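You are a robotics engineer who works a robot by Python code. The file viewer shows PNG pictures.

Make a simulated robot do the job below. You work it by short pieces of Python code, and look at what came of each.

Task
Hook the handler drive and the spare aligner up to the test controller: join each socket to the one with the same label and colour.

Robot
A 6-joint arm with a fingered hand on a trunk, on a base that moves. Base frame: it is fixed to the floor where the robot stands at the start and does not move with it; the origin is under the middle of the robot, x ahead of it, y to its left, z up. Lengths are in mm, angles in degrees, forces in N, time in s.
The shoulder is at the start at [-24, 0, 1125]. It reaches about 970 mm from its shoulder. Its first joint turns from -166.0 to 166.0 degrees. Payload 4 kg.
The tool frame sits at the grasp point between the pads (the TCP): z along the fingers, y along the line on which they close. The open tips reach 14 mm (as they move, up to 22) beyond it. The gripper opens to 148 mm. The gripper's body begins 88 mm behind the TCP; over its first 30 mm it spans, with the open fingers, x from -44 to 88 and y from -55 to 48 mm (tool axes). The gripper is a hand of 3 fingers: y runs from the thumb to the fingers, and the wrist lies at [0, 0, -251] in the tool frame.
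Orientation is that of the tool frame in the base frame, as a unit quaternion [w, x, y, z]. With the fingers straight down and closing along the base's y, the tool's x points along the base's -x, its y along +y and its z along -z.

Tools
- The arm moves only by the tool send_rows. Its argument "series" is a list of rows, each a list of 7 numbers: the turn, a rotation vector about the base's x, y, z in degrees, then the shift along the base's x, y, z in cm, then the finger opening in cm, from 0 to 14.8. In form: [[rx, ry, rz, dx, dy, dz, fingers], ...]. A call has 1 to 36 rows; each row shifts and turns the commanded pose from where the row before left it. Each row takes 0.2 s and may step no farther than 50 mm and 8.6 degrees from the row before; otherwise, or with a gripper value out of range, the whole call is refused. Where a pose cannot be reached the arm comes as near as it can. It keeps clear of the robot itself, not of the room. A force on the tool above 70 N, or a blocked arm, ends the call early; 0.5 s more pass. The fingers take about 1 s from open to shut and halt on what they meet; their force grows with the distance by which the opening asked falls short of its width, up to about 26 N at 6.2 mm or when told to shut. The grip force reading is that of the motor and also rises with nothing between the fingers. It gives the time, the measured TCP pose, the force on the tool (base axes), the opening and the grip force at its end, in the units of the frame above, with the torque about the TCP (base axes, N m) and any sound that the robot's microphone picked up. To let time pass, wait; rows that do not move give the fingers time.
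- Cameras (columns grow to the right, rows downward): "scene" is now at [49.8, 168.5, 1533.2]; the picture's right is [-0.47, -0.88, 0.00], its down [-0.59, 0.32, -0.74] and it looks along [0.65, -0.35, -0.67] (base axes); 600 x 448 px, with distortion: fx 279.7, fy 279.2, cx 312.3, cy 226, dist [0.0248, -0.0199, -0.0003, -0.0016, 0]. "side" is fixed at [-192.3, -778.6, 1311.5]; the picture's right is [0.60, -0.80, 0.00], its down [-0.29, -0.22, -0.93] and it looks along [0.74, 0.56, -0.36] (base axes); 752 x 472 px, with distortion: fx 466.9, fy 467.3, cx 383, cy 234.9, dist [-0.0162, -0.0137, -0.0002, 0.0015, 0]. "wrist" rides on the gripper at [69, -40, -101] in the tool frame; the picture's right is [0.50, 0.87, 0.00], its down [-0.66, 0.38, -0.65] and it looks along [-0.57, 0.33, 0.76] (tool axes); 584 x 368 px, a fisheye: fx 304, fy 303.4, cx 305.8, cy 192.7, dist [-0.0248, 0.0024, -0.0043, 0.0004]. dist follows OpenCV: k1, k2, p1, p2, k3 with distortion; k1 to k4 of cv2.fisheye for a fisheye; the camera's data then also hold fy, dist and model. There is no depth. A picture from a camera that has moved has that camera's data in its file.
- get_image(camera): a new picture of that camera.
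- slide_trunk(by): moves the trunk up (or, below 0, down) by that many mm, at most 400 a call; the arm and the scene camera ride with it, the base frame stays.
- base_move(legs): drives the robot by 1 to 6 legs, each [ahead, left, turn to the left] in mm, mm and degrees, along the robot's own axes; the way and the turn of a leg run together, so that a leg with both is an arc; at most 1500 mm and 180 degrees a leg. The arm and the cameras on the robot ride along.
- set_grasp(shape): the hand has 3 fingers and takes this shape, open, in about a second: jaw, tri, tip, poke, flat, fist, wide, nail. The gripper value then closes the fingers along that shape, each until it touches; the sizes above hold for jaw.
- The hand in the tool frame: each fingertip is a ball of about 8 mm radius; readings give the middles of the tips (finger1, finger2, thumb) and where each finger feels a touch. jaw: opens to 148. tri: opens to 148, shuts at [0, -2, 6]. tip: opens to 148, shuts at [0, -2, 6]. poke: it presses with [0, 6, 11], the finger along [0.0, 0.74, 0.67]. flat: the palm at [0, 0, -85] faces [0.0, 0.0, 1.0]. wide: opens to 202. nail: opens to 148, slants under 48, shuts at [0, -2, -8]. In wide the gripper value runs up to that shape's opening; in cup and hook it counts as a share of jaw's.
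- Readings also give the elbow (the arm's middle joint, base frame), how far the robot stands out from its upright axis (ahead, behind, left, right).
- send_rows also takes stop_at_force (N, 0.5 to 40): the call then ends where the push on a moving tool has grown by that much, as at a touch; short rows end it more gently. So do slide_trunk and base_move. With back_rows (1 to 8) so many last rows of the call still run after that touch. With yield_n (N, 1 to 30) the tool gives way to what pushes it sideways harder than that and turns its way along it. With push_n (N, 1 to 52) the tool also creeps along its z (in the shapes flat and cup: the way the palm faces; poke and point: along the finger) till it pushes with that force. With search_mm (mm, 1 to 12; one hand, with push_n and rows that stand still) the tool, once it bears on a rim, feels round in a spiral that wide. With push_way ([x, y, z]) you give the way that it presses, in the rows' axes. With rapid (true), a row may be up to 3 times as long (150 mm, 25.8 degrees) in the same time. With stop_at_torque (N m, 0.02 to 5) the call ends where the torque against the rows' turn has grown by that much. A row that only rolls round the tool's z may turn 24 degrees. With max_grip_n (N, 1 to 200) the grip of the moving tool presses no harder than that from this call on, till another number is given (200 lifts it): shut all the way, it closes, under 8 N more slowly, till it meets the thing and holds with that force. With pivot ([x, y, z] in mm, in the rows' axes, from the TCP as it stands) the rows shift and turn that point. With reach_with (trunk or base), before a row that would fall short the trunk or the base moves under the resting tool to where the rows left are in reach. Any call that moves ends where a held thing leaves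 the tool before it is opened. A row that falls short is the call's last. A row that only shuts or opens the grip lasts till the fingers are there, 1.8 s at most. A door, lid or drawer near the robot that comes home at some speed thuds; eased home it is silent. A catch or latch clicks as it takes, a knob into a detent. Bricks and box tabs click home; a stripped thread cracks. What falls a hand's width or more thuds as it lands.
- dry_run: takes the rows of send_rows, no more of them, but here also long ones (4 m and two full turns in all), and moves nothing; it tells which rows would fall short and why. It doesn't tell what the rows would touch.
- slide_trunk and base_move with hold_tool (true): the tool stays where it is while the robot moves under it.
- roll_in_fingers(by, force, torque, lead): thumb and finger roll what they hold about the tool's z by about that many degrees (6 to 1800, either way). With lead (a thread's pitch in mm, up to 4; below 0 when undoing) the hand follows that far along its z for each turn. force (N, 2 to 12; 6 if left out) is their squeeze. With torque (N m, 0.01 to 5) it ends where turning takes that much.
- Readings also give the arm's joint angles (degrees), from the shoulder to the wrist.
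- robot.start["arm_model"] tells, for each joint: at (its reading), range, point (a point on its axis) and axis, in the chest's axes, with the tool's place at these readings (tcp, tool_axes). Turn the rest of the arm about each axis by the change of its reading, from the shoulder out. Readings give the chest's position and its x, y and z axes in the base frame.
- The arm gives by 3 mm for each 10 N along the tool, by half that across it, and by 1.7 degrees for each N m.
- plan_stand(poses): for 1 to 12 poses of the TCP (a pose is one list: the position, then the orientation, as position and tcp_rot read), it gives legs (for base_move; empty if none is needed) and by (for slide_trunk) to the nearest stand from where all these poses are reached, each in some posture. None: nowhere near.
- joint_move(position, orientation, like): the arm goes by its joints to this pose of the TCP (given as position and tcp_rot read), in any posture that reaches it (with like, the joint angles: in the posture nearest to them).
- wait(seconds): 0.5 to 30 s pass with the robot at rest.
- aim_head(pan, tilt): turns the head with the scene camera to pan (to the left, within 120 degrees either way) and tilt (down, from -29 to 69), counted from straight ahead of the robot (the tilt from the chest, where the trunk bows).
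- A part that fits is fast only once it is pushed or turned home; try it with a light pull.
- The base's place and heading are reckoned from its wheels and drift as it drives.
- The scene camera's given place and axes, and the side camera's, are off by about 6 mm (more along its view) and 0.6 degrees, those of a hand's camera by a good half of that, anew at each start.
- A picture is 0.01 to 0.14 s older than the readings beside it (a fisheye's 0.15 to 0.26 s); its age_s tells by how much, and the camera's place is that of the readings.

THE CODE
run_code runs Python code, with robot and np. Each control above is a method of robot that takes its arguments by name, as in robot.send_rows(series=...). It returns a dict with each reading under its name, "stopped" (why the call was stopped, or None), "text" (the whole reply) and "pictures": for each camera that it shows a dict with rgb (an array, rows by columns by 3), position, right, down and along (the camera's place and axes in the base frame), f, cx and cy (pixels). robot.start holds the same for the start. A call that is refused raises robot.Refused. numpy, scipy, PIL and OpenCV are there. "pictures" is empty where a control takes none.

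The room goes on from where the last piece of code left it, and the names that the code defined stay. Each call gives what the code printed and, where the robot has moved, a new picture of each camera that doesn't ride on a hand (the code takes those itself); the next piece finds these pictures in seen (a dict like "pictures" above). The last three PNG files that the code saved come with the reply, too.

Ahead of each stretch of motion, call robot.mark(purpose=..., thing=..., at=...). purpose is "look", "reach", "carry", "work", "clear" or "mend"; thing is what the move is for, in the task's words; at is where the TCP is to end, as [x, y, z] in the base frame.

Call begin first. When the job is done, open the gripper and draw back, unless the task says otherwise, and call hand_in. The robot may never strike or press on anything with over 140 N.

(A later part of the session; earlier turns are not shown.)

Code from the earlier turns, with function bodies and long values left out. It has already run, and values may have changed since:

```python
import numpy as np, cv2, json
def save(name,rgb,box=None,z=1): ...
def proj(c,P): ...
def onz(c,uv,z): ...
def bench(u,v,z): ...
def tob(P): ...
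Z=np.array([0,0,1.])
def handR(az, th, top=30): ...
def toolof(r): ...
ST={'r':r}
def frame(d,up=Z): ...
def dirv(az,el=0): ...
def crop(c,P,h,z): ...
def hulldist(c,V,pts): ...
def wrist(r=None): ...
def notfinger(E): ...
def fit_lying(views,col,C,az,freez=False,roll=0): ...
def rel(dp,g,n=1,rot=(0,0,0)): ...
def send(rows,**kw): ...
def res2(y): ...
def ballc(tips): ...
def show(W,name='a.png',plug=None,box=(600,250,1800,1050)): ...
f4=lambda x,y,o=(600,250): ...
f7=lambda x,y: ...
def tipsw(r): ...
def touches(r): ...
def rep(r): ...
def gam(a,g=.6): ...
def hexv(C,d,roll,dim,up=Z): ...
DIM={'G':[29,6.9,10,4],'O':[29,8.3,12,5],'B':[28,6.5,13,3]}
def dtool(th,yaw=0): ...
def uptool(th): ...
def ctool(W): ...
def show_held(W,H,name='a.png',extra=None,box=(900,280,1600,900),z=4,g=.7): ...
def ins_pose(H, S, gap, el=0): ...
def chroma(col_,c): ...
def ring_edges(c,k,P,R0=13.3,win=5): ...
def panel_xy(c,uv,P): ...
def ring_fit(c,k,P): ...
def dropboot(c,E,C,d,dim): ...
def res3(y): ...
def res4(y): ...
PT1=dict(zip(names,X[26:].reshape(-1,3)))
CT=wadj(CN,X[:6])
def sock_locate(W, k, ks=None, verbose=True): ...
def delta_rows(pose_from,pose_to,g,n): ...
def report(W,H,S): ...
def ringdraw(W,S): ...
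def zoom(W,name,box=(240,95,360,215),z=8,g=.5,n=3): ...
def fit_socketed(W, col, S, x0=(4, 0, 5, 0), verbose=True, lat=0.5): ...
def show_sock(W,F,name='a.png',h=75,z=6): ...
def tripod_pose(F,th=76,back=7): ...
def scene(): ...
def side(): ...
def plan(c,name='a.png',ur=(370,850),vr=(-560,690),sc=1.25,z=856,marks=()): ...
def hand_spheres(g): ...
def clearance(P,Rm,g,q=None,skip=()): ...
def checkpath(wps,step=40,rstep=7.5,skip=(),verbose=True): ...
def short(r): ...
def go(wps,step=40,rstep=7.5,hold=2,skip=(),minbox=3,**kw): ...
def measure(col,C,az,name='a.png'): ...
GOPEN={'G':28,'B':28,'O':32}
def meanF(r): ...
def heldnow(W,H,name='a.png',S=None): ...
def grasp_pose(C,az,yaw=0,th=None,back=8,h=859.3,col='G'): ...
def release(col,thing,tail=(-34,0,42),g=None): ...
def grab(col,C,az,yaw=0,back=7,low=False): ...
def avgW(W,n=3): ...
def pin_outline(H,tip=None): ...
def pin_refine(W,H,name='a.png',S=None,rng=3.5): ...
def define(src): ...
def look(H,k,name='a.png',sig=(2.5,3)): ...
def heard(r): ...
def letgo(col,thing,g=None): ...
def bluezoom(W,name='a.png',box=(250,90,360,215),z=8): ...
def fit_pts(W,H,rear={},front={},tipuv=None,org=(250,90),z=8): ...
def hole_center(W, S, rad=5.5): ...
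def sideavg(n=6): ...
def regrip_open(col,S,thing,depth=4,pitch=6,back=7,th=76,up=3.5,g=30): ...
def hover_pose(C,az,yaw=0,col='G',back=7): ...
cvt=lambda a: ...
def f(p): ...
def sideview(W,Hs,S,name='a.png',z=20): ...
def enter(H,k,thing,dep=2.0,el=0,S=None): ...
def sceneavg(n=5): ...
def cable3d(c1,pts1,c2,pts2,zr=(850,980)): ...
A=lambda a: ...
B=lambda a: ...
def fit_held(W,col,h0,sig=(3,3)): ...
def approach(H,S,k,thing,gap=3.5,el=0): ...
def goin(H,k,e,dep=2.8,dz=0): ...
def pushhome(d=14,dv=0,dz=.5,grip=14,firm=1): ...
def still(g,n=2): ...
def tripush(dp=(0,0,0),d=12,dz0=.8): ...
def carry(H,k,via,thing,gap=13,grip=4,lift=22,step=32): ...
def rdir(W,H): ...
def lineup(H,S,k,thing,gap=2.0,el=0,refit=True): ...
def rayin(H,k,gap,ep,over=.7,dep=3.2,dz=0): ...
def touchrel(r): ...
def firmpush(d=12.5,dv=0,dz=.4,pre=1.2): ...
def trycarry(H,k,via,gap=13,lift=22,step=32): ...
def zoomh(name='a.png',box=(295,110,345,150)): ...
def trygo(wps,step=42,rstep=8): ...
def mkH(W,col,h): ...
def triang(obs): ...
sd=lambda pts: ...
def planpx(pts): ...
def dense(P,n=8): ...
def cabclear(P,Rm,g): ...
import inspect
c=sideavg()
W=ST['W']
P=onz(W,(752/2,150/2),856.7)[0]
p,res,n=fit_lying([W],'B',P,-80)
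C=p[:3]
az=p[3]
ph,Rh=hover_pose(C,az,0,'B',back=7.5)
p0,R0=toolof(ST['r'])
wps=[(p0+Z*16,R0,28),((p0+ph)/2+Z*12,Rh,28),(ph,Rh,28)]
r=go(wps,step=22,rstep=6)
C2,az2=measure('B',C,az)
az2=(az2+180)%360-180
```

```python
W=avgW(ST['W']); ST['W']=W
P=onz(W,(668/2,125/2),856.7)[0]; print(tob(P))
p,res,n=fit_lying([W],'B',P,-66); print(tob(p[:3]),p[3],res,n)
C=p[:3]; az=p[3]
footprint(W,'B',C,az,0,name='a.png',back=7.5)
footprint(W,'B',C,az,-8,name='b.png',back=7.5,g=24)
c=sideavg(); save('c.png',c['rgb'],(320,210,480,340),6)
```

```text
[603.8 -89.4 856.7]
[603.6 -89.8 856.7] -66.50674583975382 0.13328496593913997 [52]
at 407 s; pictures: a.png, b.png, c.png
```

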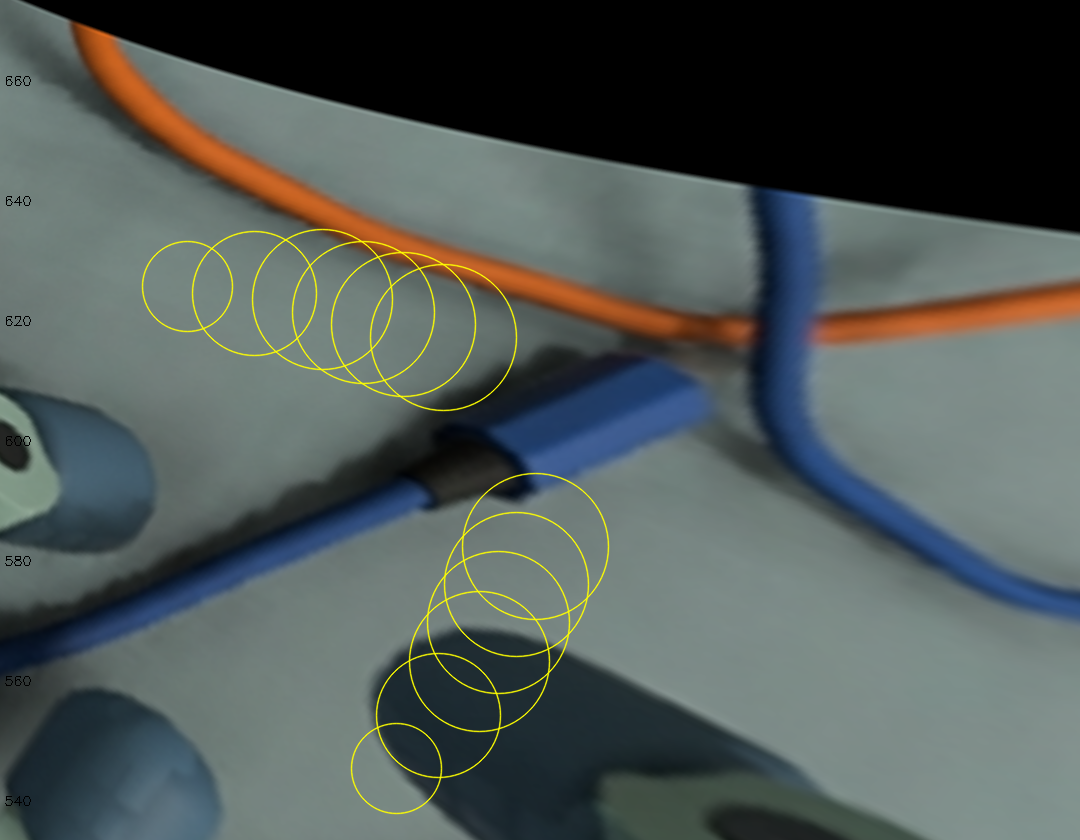

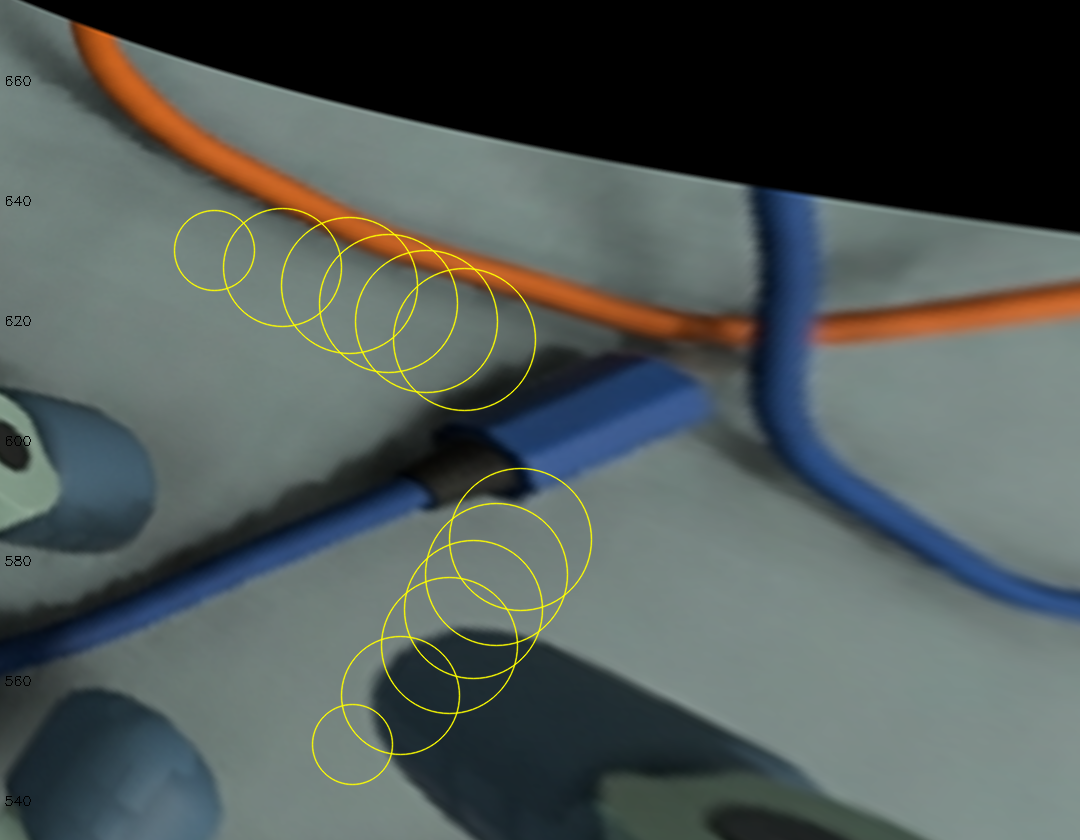

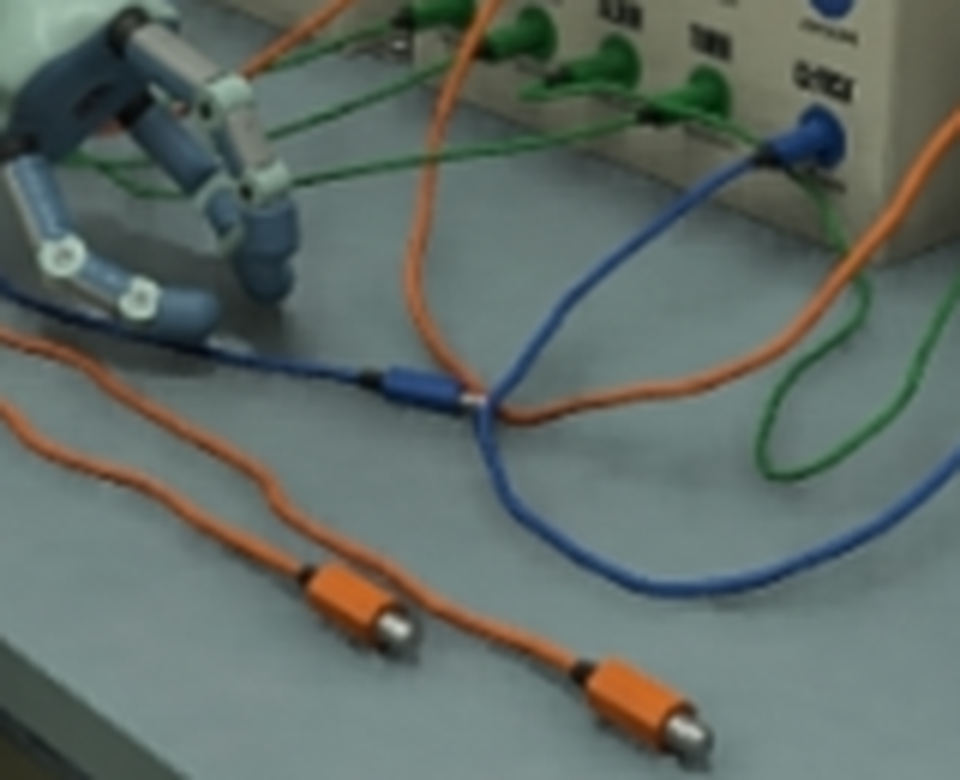

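```python
ph,Rh=hover_pose(C,az,2,'B',back=7.5)
robot.mark(purpose='mend',thing='blue PADDLE plug',at=[float(a) for a in grasp_pose(C,az,0,col='B',back=7.5)[0]])
r=go([(ph,Rh,26)],step=25,rstep=6)
C2,az2=measure('B',C,az); az2=(az2+180)%360-180
footprint(ST['W'],'B',C2-1.0*dirv(az2+90),az2,2,name='b.png',back=7.5,g=26)
save('c.png',ST['W']['rgb'],None,2)
```

```text
4 rows {'box': (171.7, 'row', 0, np.int64(34)), 'table': (13.9, 'row', 0, np.int64(10)), 'plug': (99.0, 'row', 0, 0)} J4 76.0 100.0 J5 -56.0 J6 52.0 58.0 maxstep 10.0
t 408.3 TCP [591.4 -64.3 887.4] F [-1.  -0.5 -0.1] gap 25.8 grip 0.0 ['mean force: [0.23, -0.54, -0.42]'] 
plug [603.2 -89.2 856.7] -65.9 moved [-0.5  0.6 -0. ] n 63 res 0.14
at 408 s; pictures: scene, side, a.png, b.png, c.png
```

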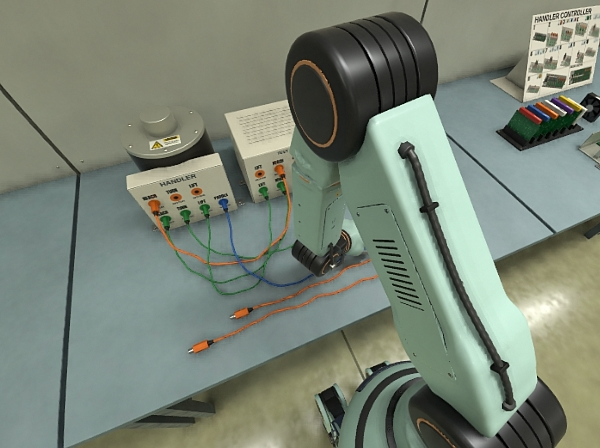

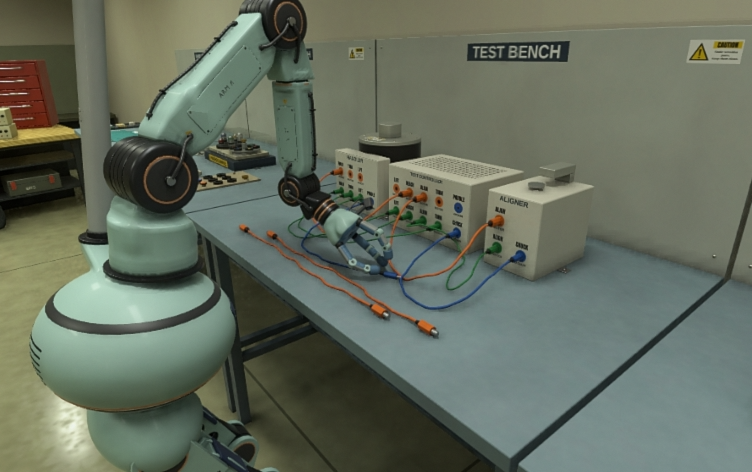

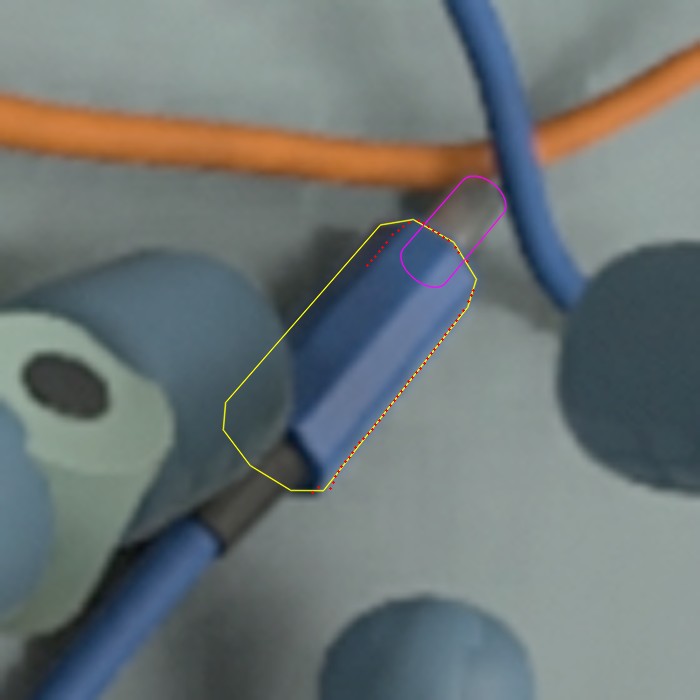

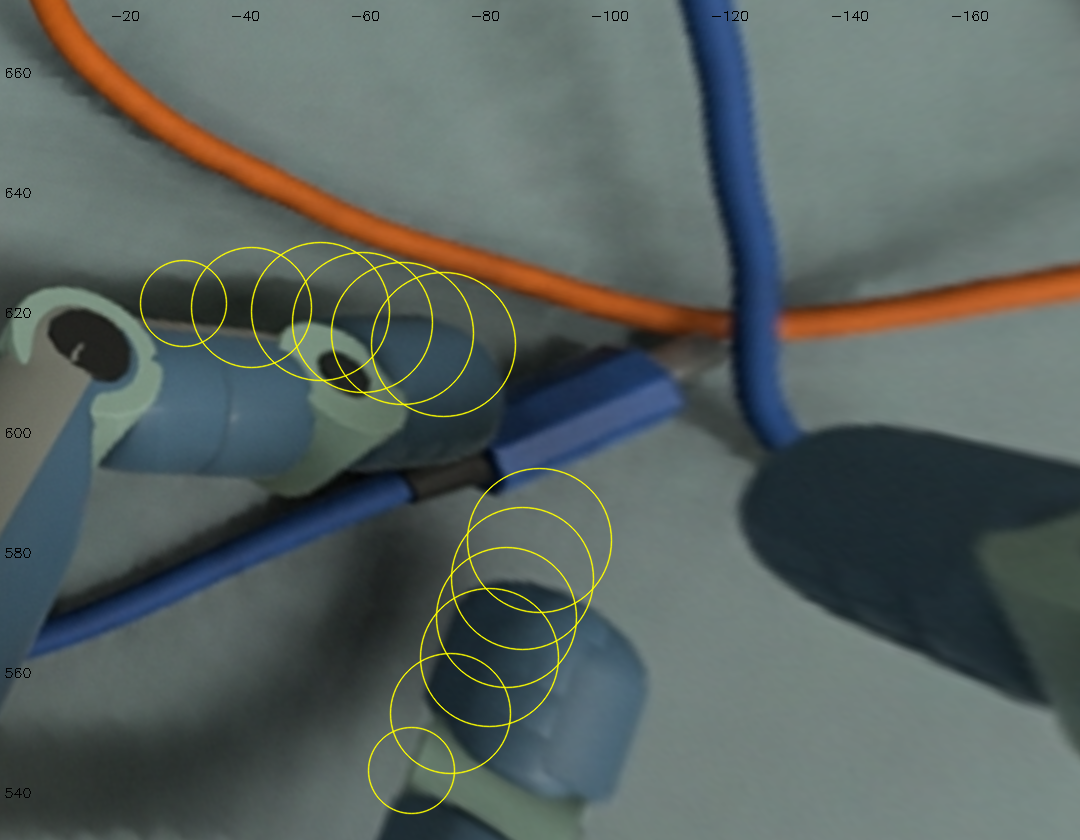

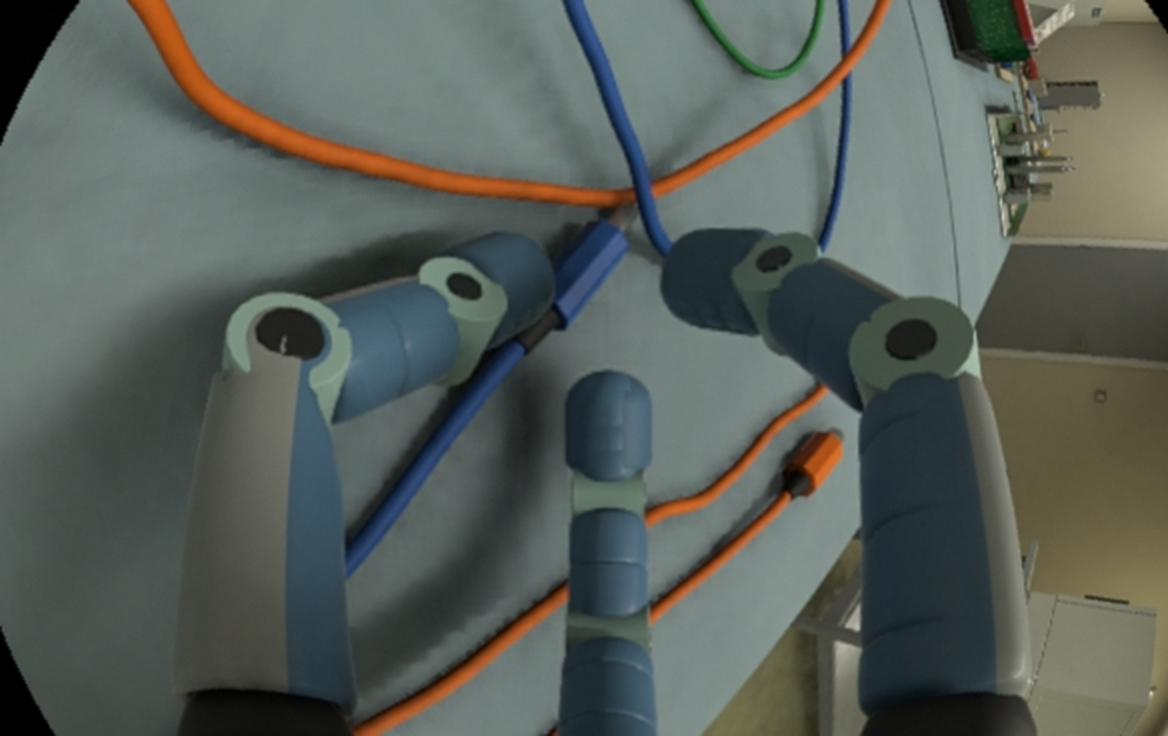

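```python
GOPEN['B']=26.5
H=grab('B',C2-0.7*dirv(az2+90),az2,1.5,back=7.5,pre=5)
GOPEN['B']=28
print(H)
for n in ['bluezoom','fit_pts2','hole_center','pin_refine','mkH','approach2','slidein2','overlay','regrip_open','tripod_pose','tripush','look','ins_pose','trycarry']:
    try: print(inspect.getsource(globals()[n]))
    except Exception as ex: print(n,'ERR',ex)
```

```text
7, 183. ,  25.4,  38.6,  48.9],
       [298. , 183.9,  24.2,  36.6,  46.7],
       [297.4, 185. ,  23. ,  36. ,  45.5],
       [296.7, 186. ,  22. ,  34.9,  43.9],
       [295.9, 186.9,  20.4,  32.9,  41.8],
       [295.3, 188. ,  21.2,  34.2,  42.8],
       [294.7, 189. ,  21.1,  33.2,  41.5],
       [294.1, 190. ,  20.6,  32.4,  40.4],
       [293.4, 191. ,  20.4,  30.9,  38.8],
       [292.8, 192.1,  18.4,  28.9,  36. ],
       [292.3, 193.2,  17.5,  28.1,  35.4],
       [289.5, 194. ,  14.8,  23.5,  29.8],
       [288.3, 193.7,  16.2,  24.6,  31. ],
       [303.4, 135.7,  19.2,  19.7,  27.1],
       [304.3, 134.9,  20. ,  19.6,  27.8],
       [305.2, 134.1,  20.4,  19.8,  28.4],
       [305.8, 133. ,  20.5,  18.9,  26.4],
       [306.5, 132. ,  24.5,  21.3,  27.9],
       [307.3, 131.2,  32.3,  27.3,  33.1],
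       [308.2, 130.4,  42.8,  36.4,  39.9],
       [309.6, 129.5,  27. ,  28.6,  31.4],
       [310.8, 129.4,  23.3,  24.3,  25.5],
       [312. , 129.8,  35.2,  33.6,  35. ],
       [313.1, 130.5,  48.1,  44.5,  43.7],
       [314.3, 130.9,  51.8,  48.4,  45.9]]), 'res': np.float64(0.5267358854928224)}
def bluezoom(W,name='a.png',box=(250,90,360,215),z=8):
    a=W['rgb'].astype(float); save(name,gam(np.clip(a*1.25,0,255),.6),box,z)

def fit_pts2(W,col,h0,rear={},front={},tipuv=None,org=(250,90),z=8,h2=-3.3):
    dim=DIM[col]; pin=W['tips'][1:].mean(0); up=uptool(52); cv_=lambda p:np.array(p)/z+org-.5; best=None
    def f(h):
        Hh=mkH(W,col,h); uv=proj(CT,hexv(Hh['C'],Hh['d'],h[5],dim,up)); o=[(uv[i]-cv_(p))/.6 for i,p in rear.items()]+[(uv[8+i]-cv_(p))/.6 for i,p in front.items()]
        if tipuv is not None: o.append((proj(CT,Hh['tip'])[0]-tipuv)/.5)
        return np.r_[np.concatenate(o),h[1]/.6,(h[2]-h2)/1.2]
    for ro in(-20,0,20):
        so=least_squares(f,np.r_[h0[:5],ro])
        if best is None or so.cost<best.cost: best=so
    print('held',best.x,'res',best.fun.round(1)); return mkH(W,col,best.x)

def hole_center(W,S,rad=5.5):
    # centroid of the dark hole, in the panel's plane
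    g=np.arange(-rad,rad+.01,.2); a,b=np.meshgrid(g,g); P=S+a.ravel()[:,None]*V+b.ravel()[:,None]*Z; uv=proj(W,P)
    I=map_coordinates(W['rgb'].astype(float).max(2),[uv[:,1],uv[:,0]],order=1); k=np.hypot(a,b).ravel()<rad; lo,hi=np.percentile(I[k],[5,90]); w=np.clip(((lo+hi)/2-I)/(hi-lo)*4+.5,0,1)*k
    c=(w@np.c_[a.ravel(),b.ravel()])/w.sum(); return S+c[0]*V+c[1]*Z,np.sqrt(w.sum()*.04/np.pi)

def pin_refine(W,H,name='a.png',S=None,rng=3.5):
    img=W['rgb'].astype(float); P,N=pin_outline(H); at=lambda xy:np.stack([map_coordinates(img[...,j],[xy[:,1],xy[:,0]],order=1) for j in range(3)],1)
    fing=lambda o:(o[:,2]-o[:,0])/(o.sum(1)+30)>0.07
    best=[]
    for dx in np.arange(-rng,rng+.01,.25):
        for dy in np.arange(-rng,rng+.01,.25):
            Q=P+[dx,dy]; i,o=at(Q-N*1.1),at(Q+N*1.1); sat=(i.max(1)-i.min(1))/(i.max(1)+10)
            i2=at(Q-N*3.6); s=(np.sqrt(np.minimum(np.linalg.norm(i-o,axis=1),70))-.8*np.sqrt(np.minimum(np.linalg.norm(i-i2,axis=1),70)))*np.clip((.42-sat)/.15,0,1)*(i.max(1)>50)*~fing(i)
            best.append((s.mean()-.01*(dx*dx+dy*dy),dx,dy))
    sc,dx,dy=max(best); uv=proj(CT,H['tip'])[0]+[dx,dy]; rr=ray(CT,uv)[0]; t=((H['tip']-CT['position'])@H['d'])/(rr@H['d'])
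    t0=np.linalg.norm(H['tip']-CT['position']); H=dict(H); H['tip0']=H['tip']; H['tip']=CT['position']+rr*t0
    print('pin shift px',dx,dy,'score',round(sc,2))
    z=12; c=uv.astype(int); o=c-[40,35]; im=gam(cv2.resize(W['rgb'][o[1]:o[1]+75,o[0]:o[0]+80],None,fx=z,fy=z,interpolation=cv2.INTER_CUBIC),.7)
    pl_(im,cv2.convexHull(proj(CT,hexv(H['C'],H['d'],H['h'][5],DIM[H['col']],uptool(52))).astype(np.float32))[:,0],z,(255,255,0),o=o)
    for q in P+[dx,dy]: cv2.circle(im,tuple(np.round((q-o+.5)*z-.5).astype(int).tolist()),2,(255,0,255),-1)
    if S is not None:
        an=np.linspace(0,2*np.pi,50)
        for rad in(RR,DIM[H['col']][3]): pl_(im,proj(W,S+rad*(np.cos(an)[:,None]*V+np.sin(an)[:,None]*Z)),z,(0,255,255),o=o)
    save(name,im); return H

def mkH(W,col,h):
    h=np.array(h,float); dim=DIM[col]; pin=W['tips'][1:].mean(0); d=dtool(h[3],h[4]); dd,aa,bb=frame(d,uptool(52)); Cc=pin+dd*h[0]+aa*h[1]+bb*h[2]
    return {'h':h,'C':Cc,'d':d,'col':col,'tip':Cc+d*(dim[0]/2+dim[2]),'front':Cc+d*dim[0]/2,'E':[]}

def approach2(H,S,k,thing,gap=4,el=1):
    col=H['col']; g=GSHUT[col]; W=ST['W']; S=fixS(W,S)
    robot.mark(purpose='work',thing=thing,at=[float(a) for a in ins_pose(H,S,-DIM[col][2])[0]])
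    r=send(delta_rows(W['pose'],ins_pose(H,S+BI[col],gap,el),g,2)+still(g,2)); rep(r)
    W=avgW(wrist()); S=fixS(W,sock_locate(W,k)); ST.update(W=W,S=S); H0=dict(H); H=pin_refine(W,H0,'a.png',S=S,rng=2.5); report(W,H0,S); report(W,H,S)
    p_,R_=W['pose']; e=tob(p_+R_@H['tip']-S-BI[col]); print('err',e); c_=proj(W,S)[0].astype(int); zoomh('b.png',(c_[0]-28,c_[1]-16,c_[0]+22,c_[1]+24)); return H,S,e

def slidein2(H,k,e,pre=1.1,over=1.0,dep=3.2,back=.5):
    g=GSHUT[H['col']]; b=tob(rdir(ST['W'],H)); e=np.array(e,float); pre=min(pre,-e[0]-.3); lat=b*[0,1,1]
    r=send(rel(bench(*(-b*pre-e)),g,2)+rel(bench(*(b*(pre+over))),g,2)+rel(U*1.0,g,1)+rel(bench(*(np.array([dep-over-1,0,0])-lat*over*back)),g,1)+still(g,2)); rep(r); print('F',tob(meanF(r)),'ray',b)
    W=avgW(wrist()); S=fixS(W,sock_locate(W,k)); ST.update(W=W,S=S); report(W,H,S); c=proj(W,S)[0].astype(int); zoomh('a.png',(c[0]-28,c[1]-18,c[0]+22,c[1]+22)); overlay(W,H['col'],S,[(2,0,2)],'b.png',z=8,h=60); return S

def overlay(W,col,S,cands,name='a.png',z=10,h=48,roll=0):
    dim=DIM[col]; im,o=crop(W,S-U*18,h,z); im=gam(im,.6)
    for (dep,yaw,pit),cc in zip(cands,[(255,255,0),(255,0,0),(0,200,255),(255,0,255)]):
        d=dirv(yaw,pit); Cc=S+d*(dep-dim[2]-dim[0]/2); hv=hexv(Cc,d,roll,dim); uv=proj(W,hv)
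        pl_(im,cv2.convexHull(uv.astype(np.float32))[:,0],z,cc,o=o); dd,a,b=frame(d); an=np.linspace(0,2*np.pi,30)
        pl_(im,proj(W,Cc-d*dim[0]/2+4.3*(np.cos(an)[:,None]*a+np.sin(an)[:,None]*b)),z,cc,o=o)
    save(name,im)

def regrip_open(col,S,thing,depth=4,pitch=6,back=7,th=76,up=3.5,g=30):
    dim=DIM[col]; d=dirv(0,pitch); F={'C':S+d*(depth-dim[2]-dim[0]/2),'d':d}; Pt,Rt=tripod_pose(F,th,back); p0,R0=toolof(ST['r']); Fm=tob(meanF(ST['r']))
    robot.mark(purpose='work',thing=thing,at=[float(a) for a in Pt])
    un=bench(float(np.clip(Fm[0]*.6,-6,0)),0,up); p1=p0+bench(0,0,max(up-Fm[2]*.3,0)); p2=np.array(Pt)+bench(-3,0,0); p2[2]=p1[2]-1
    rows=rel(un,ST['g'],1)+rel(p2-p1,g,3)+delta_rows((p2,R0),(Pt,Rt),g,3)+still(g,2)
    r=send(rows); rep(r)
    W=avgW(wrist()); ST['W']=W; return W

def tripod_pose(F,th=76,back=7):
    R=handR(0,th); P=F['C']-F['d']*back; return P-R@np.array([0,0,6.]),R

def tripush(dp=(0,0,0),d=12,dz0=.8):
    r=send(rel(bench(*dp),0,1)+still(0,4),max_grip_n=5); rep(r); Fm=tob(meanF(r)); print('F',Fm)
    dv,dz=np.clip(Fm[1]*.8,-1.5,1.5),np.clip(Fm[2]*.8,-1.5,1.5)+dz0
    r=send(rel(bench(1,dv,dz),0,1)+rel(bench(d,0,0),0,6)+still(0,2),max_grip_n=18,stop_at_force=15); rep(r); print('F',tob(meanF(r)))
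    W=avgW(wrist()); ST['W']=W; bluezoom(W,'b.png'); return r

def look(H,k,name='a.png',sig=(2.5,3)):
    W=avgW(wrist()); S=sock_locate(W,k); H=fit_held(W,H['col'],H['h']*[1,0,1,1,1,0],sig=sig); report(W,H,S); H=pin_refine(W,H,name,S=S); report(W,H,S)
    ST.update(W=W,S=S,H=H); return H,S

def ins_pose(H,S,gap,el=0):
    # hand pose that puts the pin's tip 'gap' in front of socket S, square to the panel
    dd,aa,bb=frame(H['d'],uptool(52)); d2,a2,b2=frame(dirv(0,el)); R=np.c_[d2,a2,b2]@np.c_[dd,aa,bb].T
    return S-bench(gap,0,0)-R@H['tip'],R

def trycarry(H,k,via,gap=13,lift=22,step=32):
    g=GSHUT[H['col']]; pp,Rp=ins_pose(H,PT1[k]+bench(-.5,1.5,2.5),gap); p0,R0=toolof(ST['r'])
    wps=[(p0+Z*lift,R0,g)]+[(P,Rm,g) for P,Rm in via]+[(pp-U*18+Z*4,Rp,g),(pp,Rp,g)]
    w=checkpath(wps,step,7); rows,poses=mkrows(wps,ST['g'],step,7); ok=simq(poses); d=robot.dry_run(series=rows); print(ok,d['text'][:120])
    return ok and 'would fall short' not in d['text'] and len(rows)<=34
at 411 s; pictures: scene, side, a.png, c.png
```

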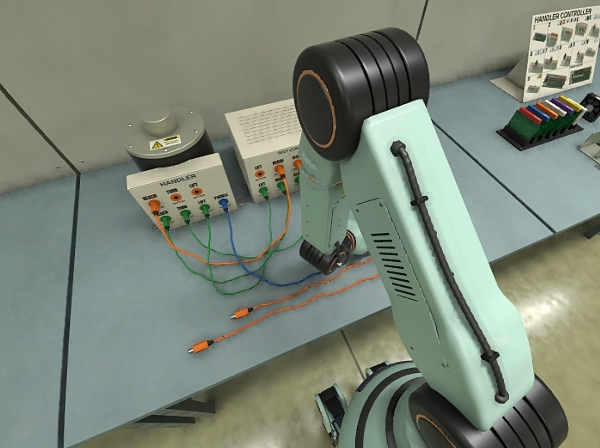

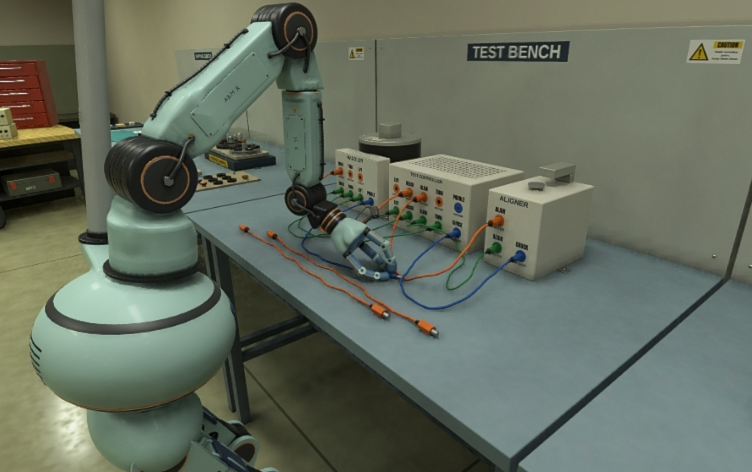

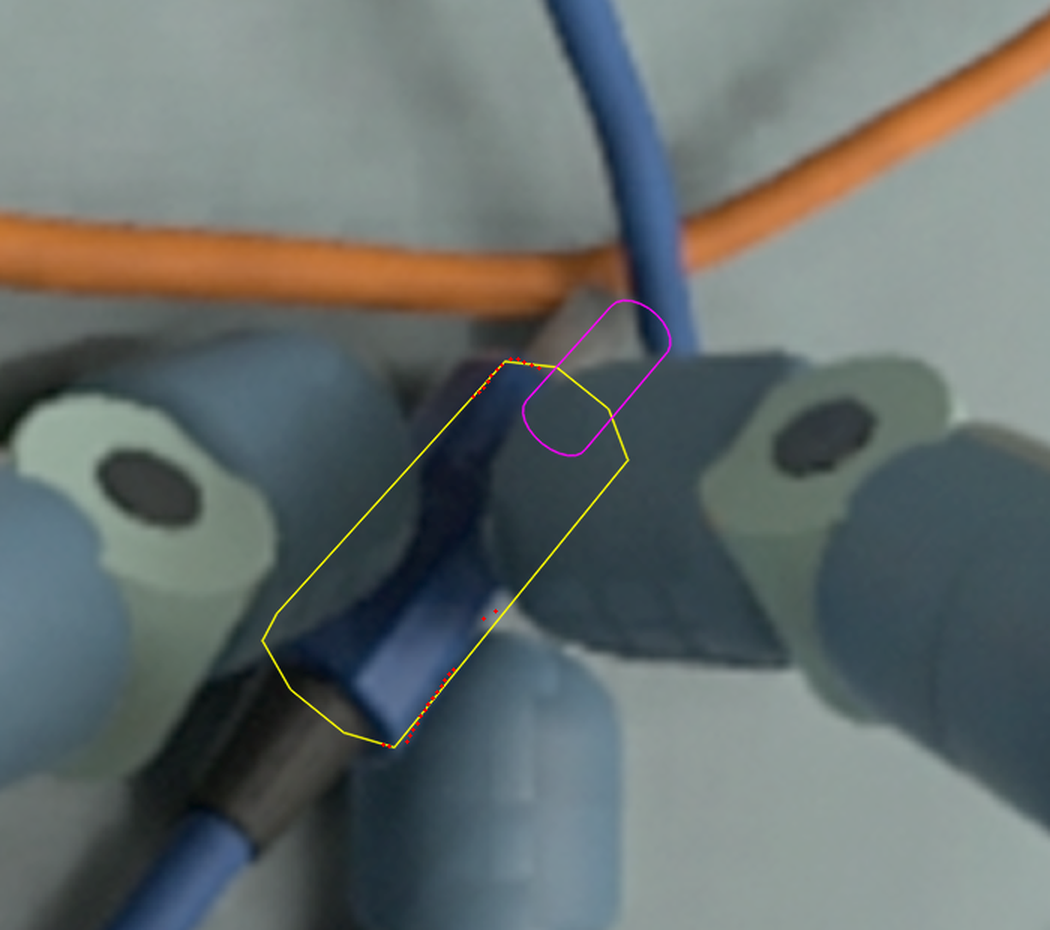

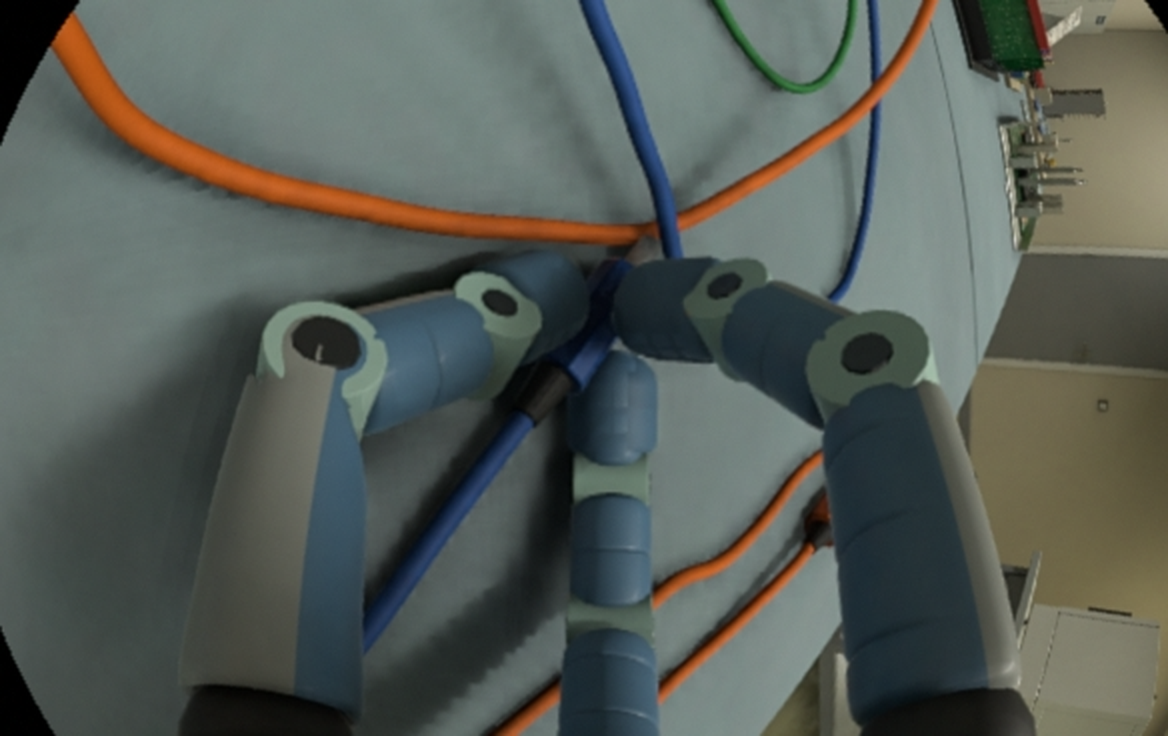

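```python
r=ST['r']; short(r); rep(r); print(r['text']); print(H['h'])
W=avgW(wrist()); ST['W']=W; bluezoom(W,'a.png')
```

```text
t 410.8 TCP [600.5 -82.5 867.6] F [1.5 1.9 4.3] gap 11.6 grip 3.2 ['mean force: [1.97, 1.15, 4.46]'] 
  tips [[603.7, -89.1, 873.0], [588.6, -91.0, 860.0], [610.6, -78.9, 858.8]] touch rel [None, [5.6, 3.6, -0.7], [-1.4, -4.1, -4.4]]
time: 410.8
position: [563.2, -224.2, 867.6]
tcp_rot: [0.374, 0.81, -0.362, 0.271]
contact_force: [1.9, 1.5, 4.3]
mean force: [1.97, 1.15, 4.46]
torque: [-0.05, -0.09, 0.01]
finger_gap: 11.6
grasp_force: 3.2
shape: tip
fingertips: [[7.5, 4.3, 2.9], [-11.4, 10.1, 6.3], [-0.4, -12.5, 5.9]]
touch: [-, [-9.0, 3.9, 6.0], [-3.5, -10.8, 11.0]]
joint angles: [-8.3, 38.6, 0.0, 134.8, 71.8, -56.4, 60.6]
elbow: [490.7, -25.3, 1355.6]
joints allow a turn about the tool's z of: [110.0, -230.0]
trunk travel left (down, up): [-275.0, 42.0]
robot x, y, heading: [218.3, 7.0, -14.2]
stands out: [448.0, 278.0, 353.0, 260.0]
chest position: [165.4, 17.3, 1128.2]
chest axes: [[0.9607, -0.2443, -0.1321], [0.2464, 0.9692, -0.0003], [0.1281, -0.0323, 0.9912]]
head pan, tilt: [-22.1, 55.1]
[ 8.2 -0.  -2.2 53.5 -4.   9.7]
at 411 s; pictures: a.png
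```

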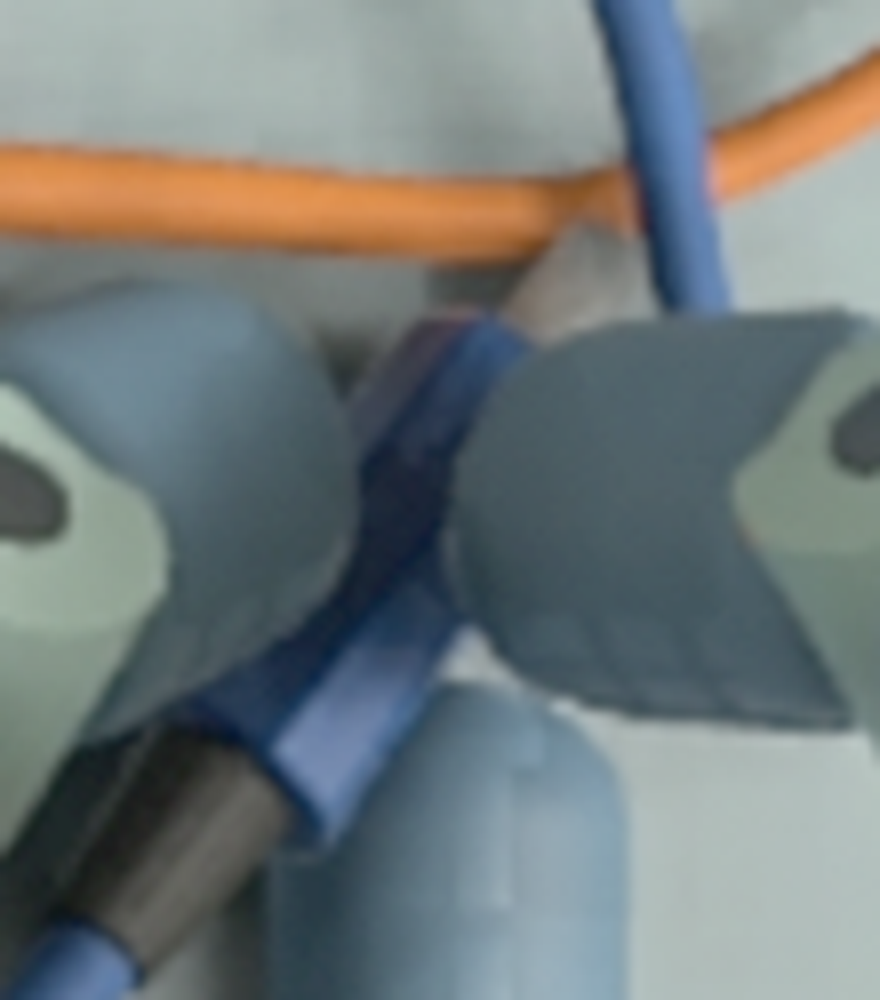

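```python
robot.mark(purpose='carry',thing='blue PADDLE plug',at=[float(a) for a in ins_pose(H,PT1['C_bP'],-3)[0]])
r=send(rel(Z*1.2,7,1)+still(7,1)+rel(Z*3,7,1)+rel(Z*5-dirv(az2)*6,7,1)+rel(Z*10-dirv(az2)*6,7,1)+still(7,1),max_grip_n=3.5); rep(r)
W=avgW(wrist()); ST['W']=W; bluezoom(W,'a.png'); save('b.png',W['rgb'],None,2)
```

```text
t 412.4 TCP [595.1 -72.2 886.9] F [ 0.9 -0.1 -0.4] gap 10.9 grip 2.9 [] 
  tips [[598.8, -78.7, 891.8], [583.1, -80.7, 879.4], [605.1, -68.6, 878.1]] touch rel [None, [5.7, 3.3, -0.7], [-4.8, -3.3, 0.4]]
at 412 s; pictures: scene, side, a.png, b.png
```

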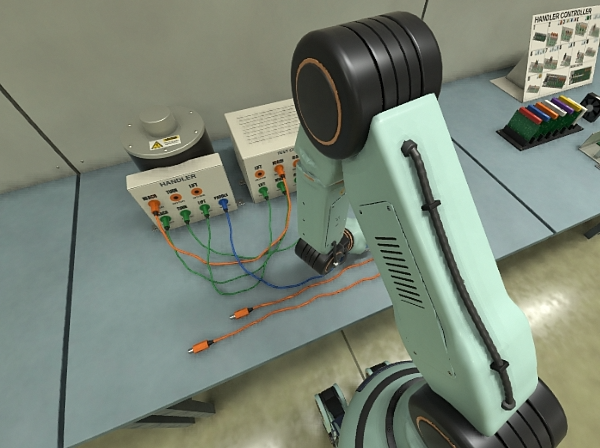

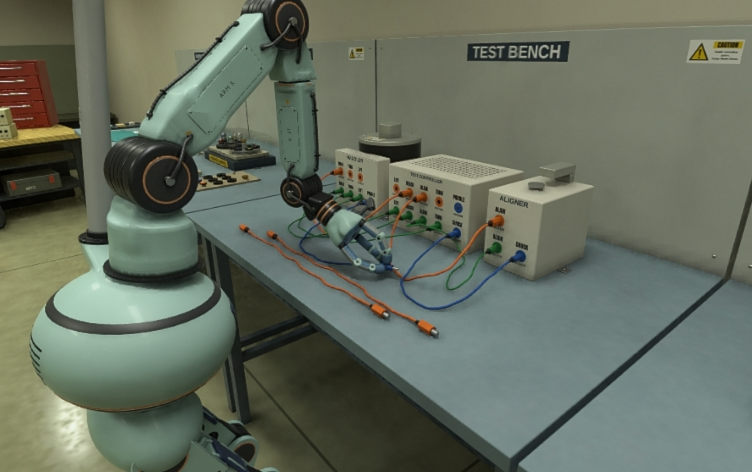

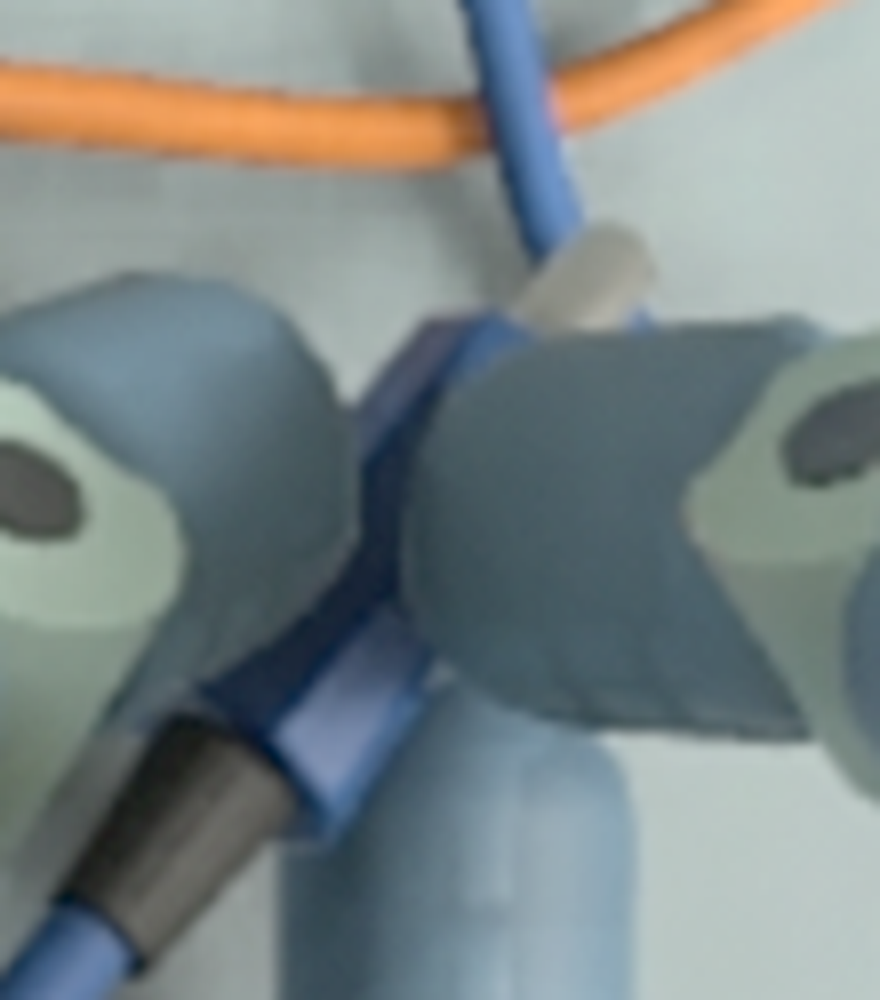

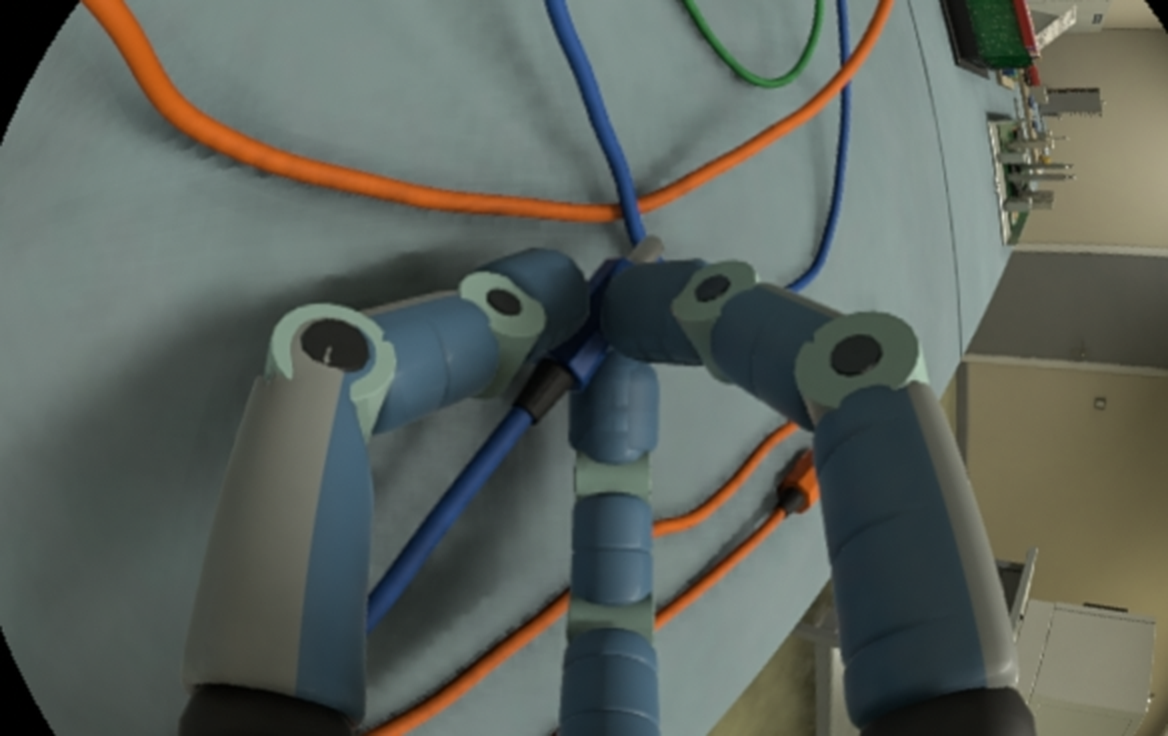

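```python
W=ST['W']
Hh=mkH(W,'B',[8,0,-2,52,-2,0]); uv=proj(CT,hexv(Hh['C'],Hh['d'],0,DIM['B'],uptool(52)))
print([(i,((q+.5-np.array([250,90]))*8).round().tolist()) for i,q in enumerate(uv)])
print(((proj(CT,Hh['tip'])[0]+.5-np.array([250,90]))*8))
```

```text
[(0, [233.0, 693.0]), (1, [313.0, 748.0]), (2, [363.0, 816.0]), (3, [352.0, 854.0]), (4, [291.0, 842.0]), (5, [218.0, 791.0]), (6, [169.0, 728.0]), (7, [174.0, 686.0]), (8, [537.0, 335.0]), (9, [611.0, 382.0]), (10, [650.0, 450.0]), (11, [631.0, 495.0]), (12, [570.0, 493.0]), (13, [501.0, 448.0]), (14, [462.0, 385.0]), (15, [475.0, 337.0])]
[666.  281.8]
at 412 s; pictures: none, as the robot has not moved
```

```python
H=fit_pts2(W,'B',[8,0,-2,50,-2,0],rear={0:(205,692),1:(272,738),3:(325,845)},front={0:(495,318),7:(430,318)},tipuv=np.array([612,262])/8+[250,90]-.5,h2=-1.5)
H=pin_refine(W,H,'a.png')
via=[(bench(625,-68,965),handR(-40,52)),(bench(700,-76,985),handR(-10,50))]
print(trycarry(H,'C_bP',via,lift=25,step=28))
pp,Rp=ins_pose(H,PT1['C_bP'],13); print(tob(pp), np.degrees(np.arccos(-Rp[2,2])))
```

```text
held [ 7.7  0.9 -3.8 53.2  0.   0.5] res [-1.  -0.5  2.1  0.7 -0.4 -0.4 -1.   0.3 -0.4  1.   1.1 -0.5  1.6 -1.9]
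pin shift px 0.0 0.0 score 3.21
13 rows {'box': (28.9, 'row', 12, np.int64(0)), 'table': (34.6, 'row', 0, np.int64(20)), 'plug': (58.1, 'row', 12, np.int64(10), 'C_bC')} J4 -34.0 77.0 J5 -30.0 J6 50.0 80.0 maxstep 16.0
True every row is in reach
fingertips at the last pose, as now bent (base frame): [[743.0, -263.0, 982.0], [733.0, -275.0, 96
True
[777.2 -79.4 975.2] 53.22697021295221
at 412 s; pictures: scene, side, a.png
```

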